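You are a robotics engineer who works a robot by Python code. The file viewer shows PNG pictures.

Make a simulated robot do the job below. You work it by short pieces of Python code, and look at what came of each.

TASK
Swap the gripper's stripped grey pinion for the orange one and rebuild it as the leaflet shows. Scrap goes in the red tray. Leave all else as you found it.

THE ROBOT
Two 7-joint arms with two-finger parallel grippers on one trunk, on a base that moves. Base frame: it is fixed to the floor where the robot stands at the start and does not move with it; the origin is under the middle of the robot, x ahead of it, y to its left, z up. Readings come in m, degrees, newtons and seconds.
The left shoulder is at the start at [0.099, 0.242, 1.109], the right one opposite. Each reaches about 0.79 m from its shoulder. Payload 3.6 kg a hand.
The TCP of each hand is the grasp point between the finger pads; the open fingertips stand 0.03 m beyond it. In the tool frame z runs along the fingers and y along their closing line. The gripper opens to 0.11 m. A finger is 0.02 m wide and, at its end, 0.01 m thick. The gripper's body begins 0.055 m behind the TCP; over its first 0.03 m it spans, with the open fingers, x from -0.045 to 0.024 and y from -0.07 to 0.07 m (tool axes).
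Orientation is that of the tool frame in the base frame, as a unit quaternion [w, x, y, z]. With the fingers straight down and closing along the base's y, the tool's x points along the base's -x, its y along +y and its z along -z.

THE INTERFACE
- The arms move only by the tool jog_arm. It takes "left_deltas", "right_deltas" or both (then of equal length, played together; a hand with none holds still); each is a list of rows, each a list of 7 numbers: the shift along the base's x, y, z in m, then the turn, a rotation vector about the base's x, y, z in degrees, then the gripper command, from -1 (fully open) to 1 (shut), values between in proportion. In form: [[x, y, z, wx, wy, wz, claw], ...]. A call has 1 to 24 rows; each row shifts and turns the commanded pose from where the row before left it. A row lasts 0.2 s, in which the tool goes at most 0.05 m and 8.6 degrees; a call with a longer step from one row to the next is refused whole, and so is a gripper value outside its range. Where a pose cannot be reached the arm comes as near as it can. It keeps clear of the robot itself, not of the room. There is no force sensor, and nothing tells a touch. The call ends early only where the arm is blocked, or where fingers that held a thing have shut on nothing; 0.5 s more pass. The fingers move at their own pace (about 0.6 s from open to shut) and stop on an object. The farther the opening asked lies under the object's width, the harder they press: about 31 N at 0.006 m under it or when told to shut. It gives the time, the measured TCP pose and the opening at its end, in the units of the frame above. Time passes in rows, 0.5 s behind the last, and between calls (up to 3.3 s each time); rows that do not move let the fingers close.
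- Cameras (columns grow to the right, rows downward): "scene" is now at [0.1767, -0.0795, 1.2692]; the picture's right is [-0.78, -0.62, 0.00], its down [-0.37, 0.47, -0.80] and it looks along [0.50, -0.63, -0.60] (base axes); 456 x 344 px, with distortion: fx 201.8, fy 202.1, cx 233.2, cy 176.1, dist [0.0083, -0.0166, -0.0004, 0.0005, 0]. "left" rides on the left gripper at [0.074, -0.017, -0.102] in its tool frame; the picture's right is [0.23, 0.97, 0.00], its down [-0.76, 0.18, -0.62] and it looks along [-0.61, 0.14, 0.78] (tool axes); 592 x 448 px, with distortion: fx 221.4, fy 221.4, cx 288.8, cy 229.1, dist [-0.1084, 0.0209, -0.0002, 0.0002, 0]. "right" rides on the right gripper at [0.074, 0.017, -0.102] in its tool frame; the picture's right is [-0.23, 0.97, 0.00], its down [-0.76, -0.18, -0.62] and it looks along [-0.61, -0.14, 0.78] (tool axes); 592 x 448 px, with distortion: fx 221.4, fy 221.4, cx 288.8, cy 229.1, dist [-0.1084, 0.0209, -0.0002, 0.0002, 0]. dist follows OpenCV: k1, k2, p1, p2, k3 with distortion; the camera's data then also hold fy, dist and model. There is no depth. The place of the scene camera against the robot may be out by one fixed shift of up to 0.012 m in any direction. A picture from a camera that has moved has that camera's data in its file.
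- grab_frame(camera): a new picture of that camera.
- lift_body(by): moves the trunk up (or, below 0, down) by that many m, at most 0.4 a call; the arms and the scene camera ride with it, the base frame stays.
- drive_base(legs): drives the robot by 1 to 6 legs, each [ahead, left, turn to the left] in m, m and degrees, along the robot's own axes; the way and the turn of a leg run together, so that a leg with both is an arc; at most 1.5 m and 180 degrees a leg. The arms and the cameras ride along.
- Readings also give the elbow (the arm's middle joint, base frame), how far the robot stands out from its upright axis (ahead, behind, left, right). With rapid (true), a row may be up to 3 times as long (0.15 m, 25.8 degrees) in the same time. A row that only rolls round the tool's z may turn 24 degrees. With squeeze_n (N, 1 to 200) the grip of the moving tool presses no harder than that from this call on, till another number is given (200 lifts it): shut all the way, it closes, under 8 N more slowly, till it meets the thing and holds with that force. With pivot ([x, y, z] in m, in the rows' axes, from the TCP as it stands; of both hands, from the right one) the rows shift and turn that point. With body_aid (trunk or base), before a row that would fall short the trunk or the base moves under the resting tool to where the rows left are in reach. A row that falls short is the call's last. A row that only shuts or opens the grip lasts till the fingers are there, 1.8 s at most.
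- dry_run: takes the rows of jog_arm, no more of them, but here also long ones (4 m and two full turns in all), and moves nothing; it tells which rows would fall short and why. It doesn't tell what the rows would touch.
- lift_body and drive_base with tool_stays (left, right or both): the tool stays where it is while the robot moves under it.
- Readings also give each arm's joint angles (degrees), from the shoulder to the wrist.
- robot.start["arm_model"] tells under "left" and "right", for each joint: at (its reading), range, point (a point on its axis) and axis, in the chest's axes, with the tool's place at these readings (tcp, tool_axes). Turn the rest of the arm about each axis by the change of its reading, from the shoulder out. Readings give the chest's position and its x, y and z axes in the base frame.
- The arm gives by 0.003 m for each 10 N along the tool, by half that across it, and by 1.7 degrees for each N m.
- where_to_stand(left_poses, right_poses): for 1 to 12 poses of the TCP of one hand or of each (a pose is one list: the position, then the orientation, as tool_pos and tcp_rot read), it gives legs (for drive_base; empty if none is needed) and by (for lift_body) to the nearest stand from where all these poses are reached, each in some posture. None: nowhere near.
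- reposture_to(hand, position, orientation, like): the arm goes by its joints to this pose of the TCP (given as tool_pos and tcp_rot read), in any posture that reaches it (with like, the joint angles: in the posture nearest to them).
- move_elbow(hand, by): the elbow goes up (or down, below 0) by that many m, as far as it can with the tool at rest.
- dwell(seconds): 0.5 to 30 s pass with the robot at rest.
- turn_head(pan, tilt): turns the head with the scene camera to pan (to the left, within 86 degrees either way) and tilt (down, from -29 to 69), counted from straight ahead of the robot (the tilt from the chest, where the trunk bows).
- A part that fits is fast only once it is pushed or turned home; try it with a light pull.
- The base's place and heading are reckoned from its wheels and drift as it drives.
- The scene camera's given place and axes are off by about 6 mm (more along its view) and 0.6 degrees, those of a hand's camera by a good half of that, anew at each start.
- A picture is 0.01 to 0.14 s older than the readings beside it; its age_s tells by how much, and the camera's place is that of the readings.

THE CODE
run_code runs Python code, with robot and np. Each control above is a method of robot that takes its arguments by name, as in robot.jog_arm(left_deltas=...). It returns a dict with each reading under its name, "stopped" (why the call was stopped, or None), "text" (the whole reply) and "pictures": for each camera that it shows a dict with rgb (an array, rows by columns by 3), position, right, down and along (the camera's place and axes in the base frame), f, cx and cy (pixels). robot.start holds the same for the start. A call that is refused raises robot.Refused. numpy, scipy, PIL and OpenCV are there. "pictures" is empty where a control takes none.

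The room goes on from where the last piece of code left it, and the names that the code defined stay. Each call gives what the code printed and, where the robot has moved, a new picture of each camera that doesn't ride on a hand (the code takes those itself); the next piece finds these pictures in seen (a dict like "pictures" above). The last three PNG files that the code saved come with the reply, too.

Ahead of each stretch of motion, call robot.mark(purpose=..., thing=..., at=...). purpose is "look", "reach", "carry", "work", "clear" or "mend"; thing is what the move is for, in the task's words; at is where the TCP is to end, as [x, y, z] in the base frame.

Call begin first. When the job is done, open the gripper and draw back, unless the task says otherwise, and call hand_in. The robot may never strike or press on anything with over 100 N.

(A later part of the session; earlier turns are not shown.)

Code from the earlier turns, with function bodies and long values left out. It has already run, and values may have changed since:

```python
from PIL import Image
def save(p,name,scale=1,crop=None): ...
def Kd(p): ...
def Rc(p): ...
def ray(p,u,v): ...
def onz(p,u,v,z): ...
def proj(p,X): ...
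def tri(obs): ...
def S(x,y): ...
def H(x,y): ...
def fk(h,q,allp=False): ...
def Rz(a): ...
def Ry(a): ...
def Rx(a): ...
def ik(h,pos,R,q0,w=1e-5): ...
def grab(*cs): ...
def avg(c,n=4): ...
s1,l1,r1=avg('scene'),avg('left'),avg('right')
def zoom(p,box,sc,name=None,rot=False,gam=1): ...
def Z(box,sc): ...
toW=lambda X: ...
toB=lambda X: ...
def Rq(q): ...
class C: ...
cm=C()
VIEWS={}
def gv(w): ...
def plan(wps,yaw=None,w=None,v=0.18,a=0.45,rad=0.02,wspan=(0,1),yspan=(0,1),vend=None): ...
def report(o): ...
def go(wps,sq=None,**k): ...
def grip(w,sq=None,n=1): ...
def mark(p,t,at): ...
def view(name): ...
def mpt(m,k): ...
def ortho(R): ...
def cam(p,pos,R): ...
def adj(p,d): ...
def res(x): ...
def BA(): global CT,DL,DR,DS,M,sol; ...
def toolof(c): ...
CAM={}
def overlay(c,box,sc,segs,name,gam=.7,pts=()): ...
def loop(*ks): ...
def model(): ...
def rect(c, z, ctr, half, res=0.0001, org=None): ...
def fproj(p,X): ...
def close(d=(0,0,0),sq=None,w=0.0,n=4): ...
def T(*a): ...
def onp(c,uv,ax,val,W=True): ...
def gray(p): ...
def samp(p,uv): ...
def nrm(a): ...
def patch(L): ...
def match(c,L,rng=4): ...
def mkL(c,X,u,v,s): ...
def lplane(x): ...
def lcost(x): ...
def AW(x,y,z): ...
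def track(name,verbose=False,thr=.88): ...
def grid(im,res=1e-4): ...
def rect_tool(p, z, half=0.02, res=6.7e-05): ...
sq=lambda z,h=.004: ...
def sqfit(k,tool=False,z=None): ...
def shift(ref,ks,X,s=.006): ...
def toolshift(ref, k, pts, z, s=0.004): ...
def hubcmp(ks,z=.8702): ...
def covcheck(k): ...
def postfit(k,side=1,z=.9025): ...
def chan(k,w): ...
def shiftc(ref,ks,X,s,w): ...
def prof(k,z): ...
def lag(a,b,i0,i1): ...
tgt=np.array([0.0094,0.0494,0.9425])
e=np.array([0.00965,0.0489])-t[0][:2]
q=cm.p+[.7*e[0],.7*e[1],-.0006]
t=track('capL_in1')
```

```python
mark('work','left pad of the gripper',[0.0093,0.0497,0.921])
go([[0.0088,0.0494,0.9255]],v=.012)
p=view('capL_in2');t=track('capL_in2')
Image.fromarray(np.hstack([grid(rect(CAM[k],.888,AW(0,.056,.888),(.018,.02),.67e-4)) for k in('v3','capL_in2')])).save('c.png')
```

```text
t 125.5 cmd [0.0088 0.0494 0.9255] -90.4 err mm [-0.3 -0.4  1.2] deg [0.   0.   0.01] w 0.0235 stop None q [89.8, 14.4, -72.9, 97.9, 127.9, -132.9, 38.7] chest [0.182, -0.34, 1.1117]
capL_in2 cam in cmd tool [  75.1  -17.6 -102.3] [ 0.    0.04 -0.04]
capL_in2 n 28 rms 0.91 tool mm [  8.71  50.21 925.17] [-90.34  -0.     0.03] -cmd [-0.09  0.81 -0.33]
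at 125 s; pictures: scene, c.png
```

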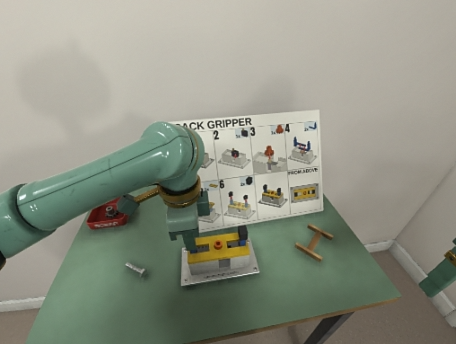

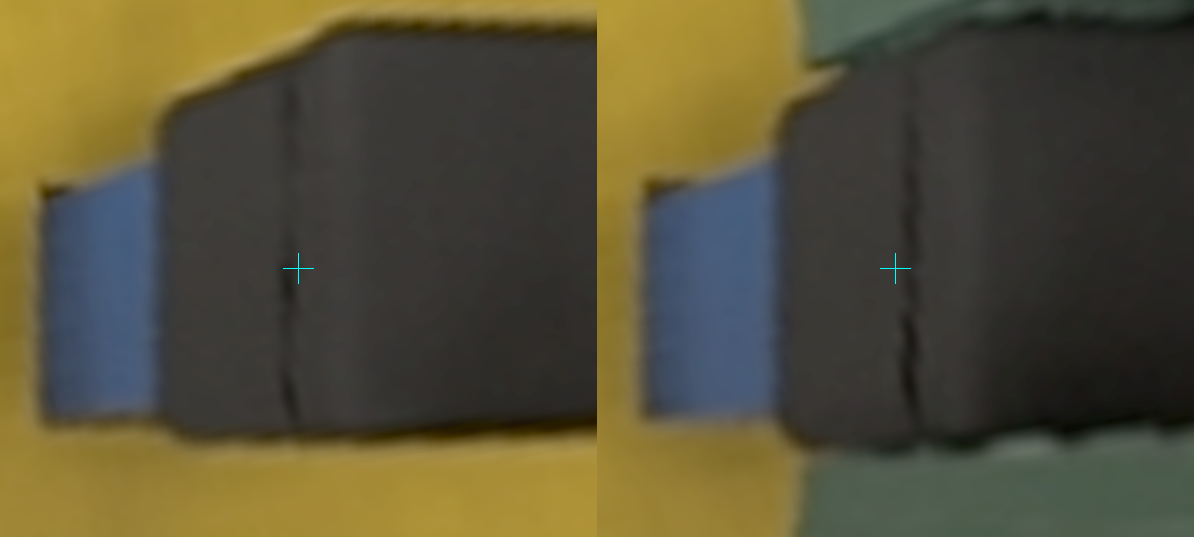

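```python
mark('work','left pad of the gripper',[0.0094,0.0492,0.9155])
go([[0.0094,0.0492,0.9155]],v=.015)
p=view('capL_in3');t=track('capL_in3')
Image.fromarray(np.hstack([grid(rect(CAM[k],.888,AW(0,.05,.888),(.018,.025),.8e-4)) for k in('v3','capL_in3')])).save('c.png')
```

```text
t 126.9 cmd [0.0094 0.0492 0.9155] -90.4 err mm [-0.5 -0.2  5.2] deg [-0.19  0.13 -0.15] w 0.0235 stop None q [88.9, 14.2, -72.8, 97.4, 126.7, -132.5, 37.8] chest [0.1807, -0.34, 1.1133]
capL_in3 cam in cmd tool [  73.9  -17.3 -107.3] [-0.04 -0.15 -0.03]
capL_in3 n 28 rms 1.27 tool mm [  9.32  49.3  920.82] [-90.41  -0.06  -0.16] -cmd [-0.08  0.1   5.32]
at 127 s; pictures: scene, c.png
```

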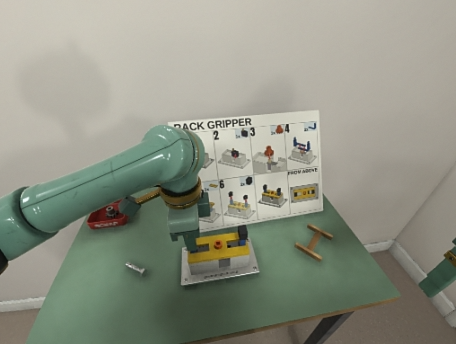

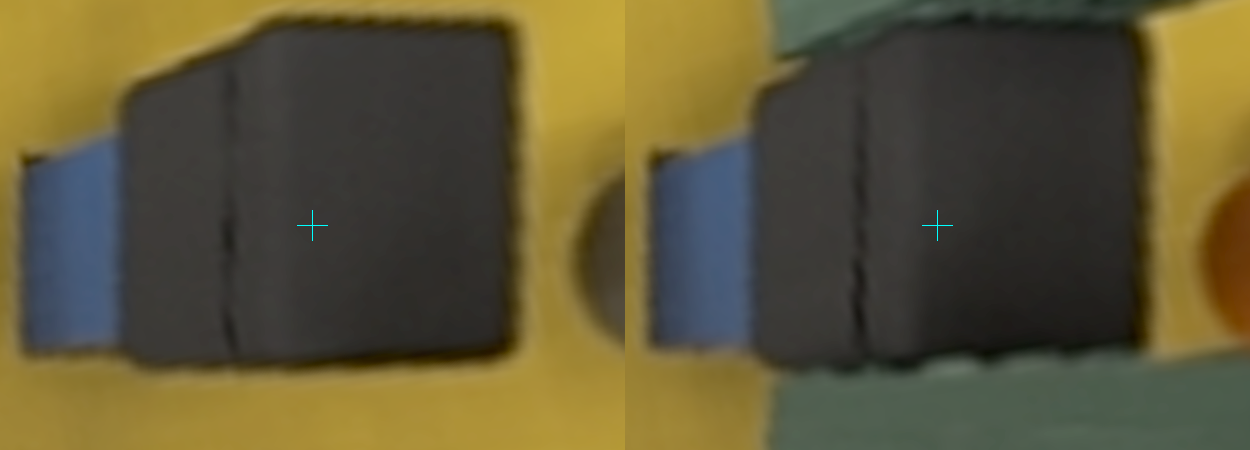

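```python
mark('clear','left pad of the gripper',[0.0092,0.0492,0.9208])
close((-.0002,0,.0053),w=0.04)
p=view('capL_rel');t=track('capL_rel')
for n_,X in(('pad top',AW(.011,.0473,.9084)),('pad top',AW(-.011,.0473,.9084)),('pad foot',AW(.011,.065,.888)),('slot',AW(.0095,-.02,.8609)),('slot',AW(-.0095,-.02,.8609)),('slot',AW(.0095,.063,.8609)),('cover corner',AW(-.028,.067,.857)),('cover corner',AW(.028,.067,.857))): print(n_,shift('v3',['capL_rel'],X,.004))
print(sqfit('v3'),sqfit('capL_rel'))
Image.fromarray(np.hstack([zoom(VIEWS[k],(235,120,345,270),6,gam=.7) for k in('v3','capL_rel')])).save('a.png')
```

```text
t 128.1 cmd [0.0092 0.0492 0.9208] -90.4 err mm [0.8 0.9 0.2] deg [-0.12  0.22 -0.15] w 0.0403 stop None q [88.9, 14.4, -72.9, 97.7, 126.7, -132.3, 37.9] chest [0.1827, -0.3397, 1.111]
capL_rel cam in cmd tool [  74.7  -16.3 -100.5] [ 0.   -0.16  0.  ]
capL_rel n 25 rms 0.43 tool mm [  9.68  50.14 919.86] [-90.43  -0.01  -0.14] -cmd [ 0.48  0.94 -0.94]
pad top [('capL_rel', [0.33, -0.55], 1.0)]
pad top [('capL_rel', [0.24, -0.5], 0.99)]
pad foot [('capL_rel', [0.25, -0.56], 1.0)]
slot [('capL_rel', [-0.05, -0.17], 0.98)]
slot [('capL_rel', [-0.18, -0.04], 1.0)]
slot [('capL_rel', [0.18, -0.14], 0.99)]
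cover corner [('capL_rel', [0.07, -0.02], 0.85)]
cover corner [('capL_rel', [0.2, -0.34], 0.97)]
[-0.175 -0.7    8.2    8.55 ] [-0.1  -0.85  8.15  8.55]
at 128 s; pictures: scene, a.png
```

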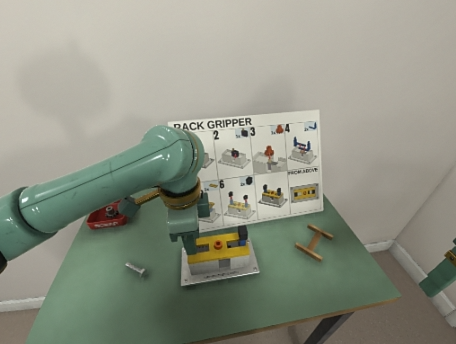

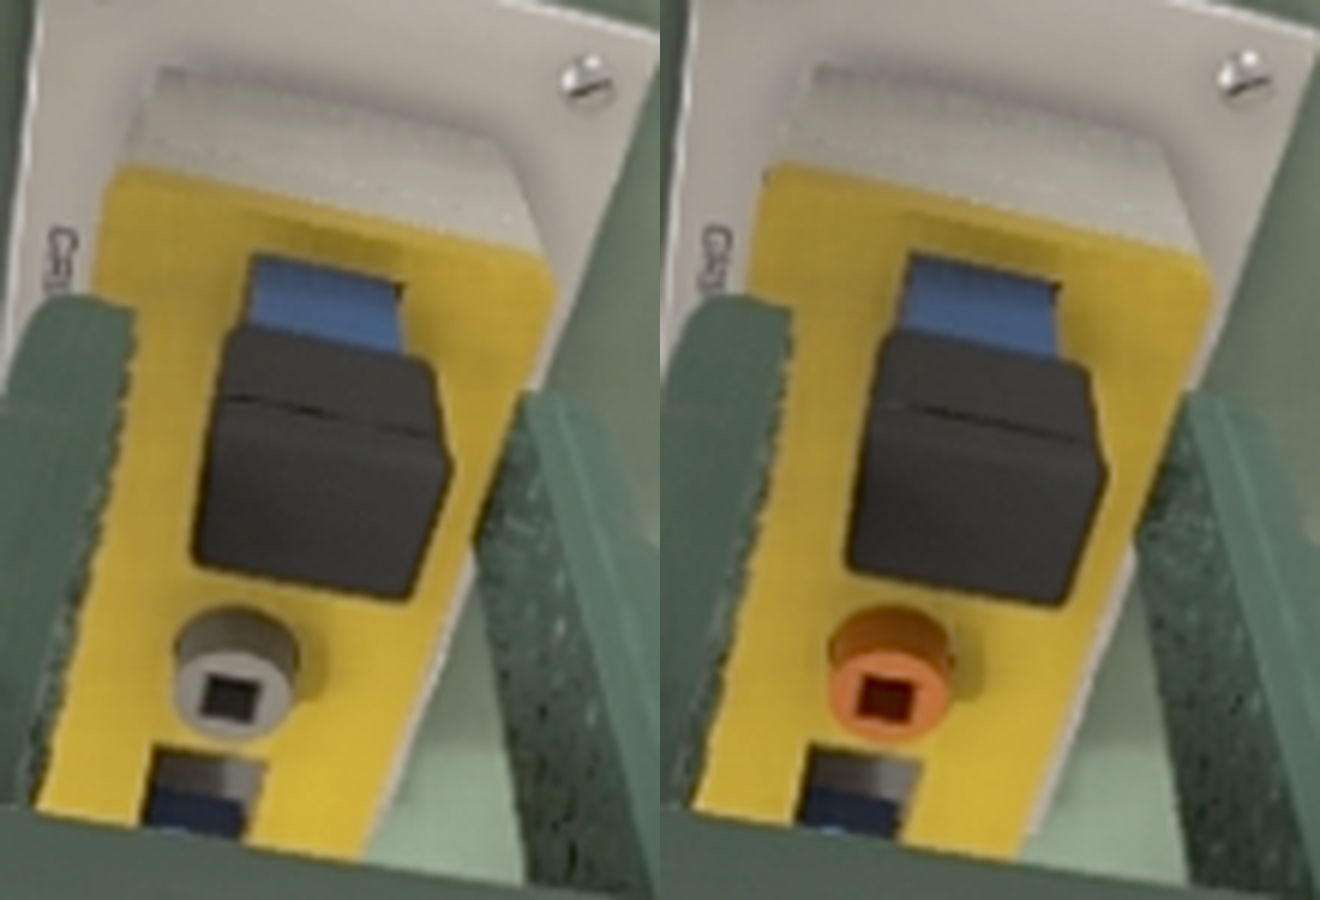

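```python
tgt=[-0.03,0.14,1.02]
mark('clear','gripper',tgt)
go([[0.0092,0.0492,0.985],tgt],w=0.11,wspan=(.3,.9),rad=.03)
p=view('end');track('end');se=avg('scene');re_=avg('right')
Image.fromarray(np.vstack([zoom(q,(70,185,345,310),5) for q in(s1,se)])).save('a.png')
Image.fromarray(np.hstack([zoom(q,(482,175,592,275),6,gam=.7) for q in(r1,re_)])).save('b.png')
zoom(p,(150,60,480,290),4,'c.png',gam=.8)
```

```text
t 130.1 cmd [-0.03  0.14  1.02] -90.4 err mm [0.9 0.4 1.3] deg [-0.09  0.07 -0.15] w 0.1099 stop None q [104.3, 31.6, -72.2, 113.3, 149.4, -135.2, 43.2] chest [0.1826, -0.3396, 1.1112]
end cam in cmd tool [  74.   -17.4 -101.6] [ 0.01 -0.16  0.17]
end n 16 rms 0.74 tool mm [ -29.13  140.14 1020.64] [-90.54  -0.09  -0.12] -cmd [0.87 0.14 0.64]
at 130 s; pictures: scene, a.png, b.png, c.png
```

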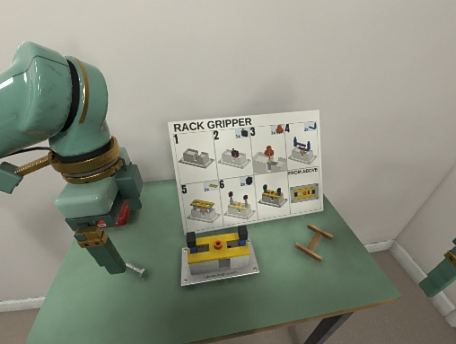

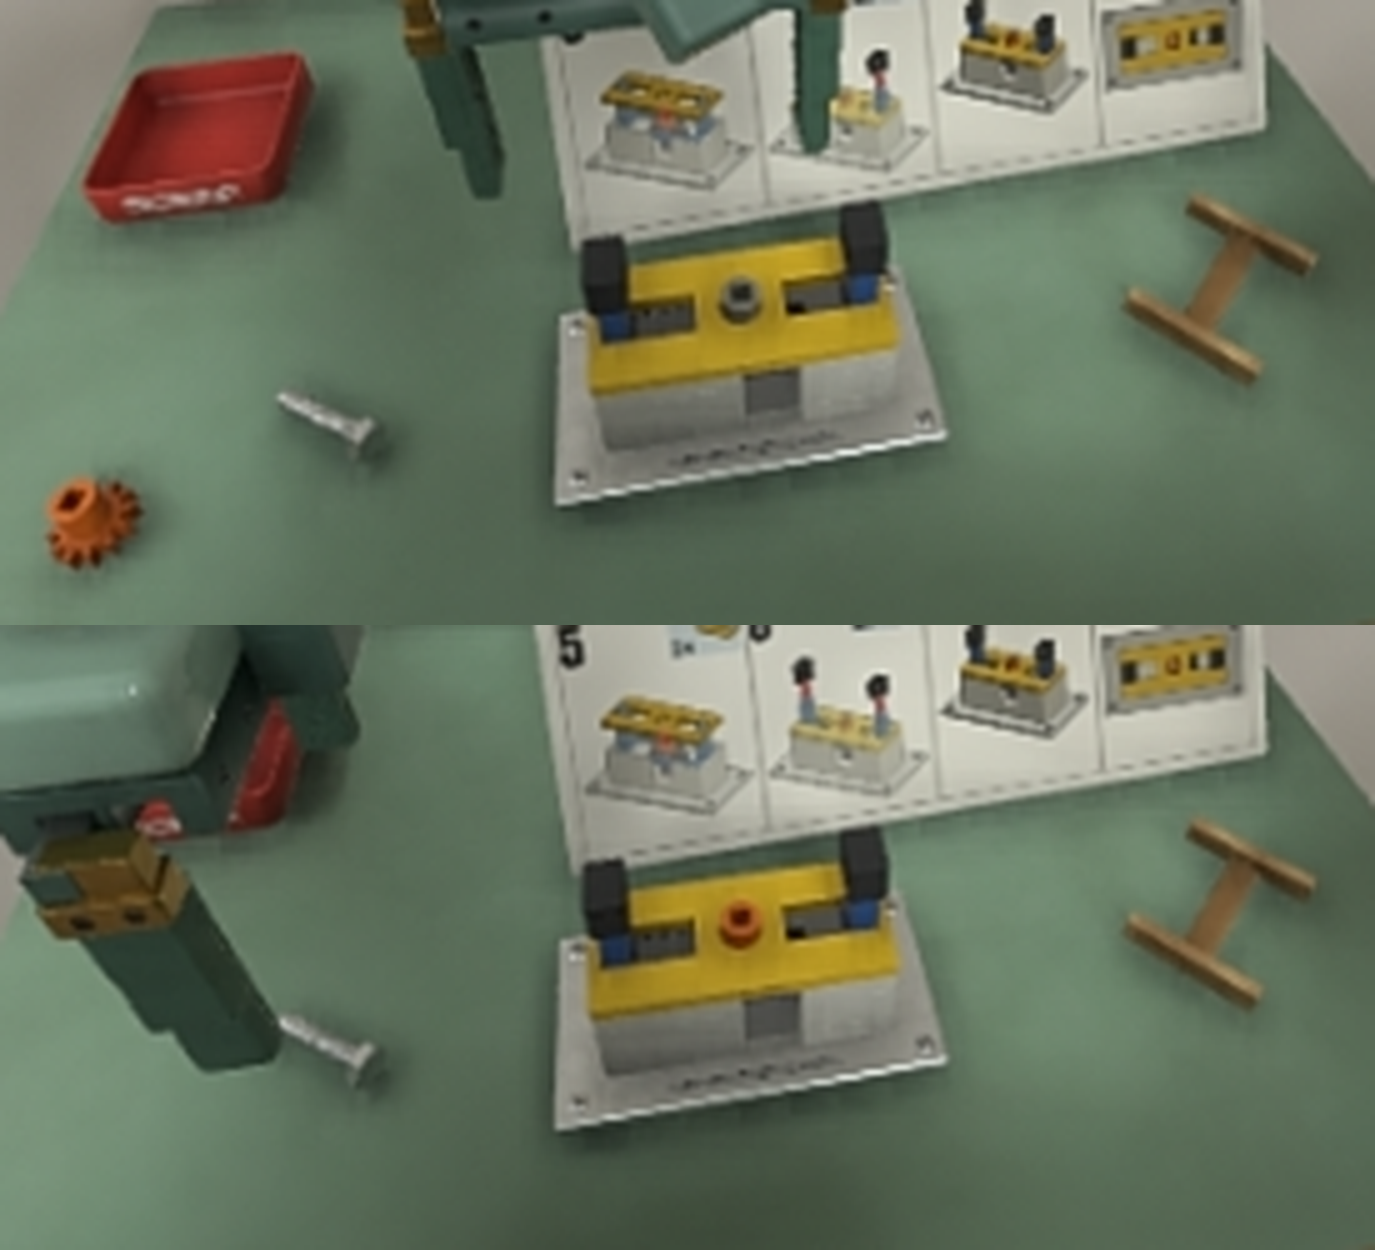

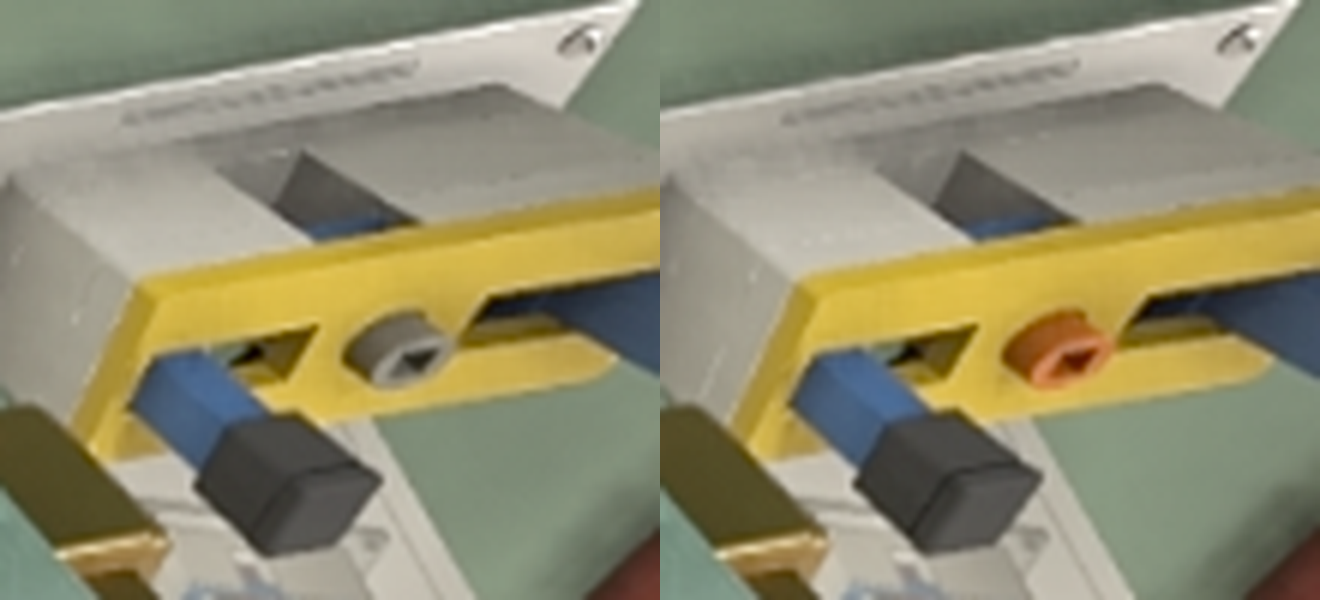

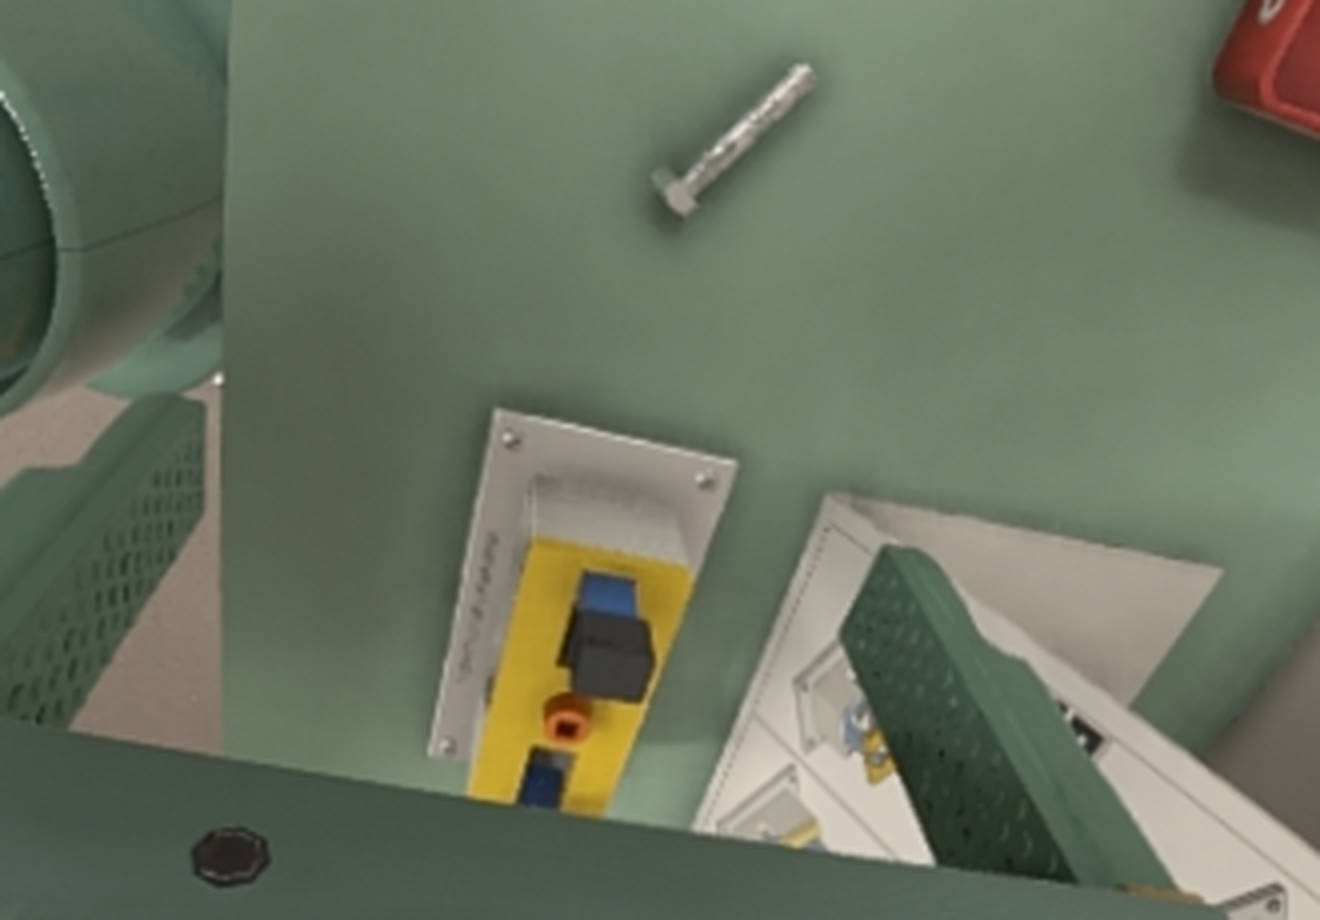

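Request:
hand_in()

```text
Handed in.
```

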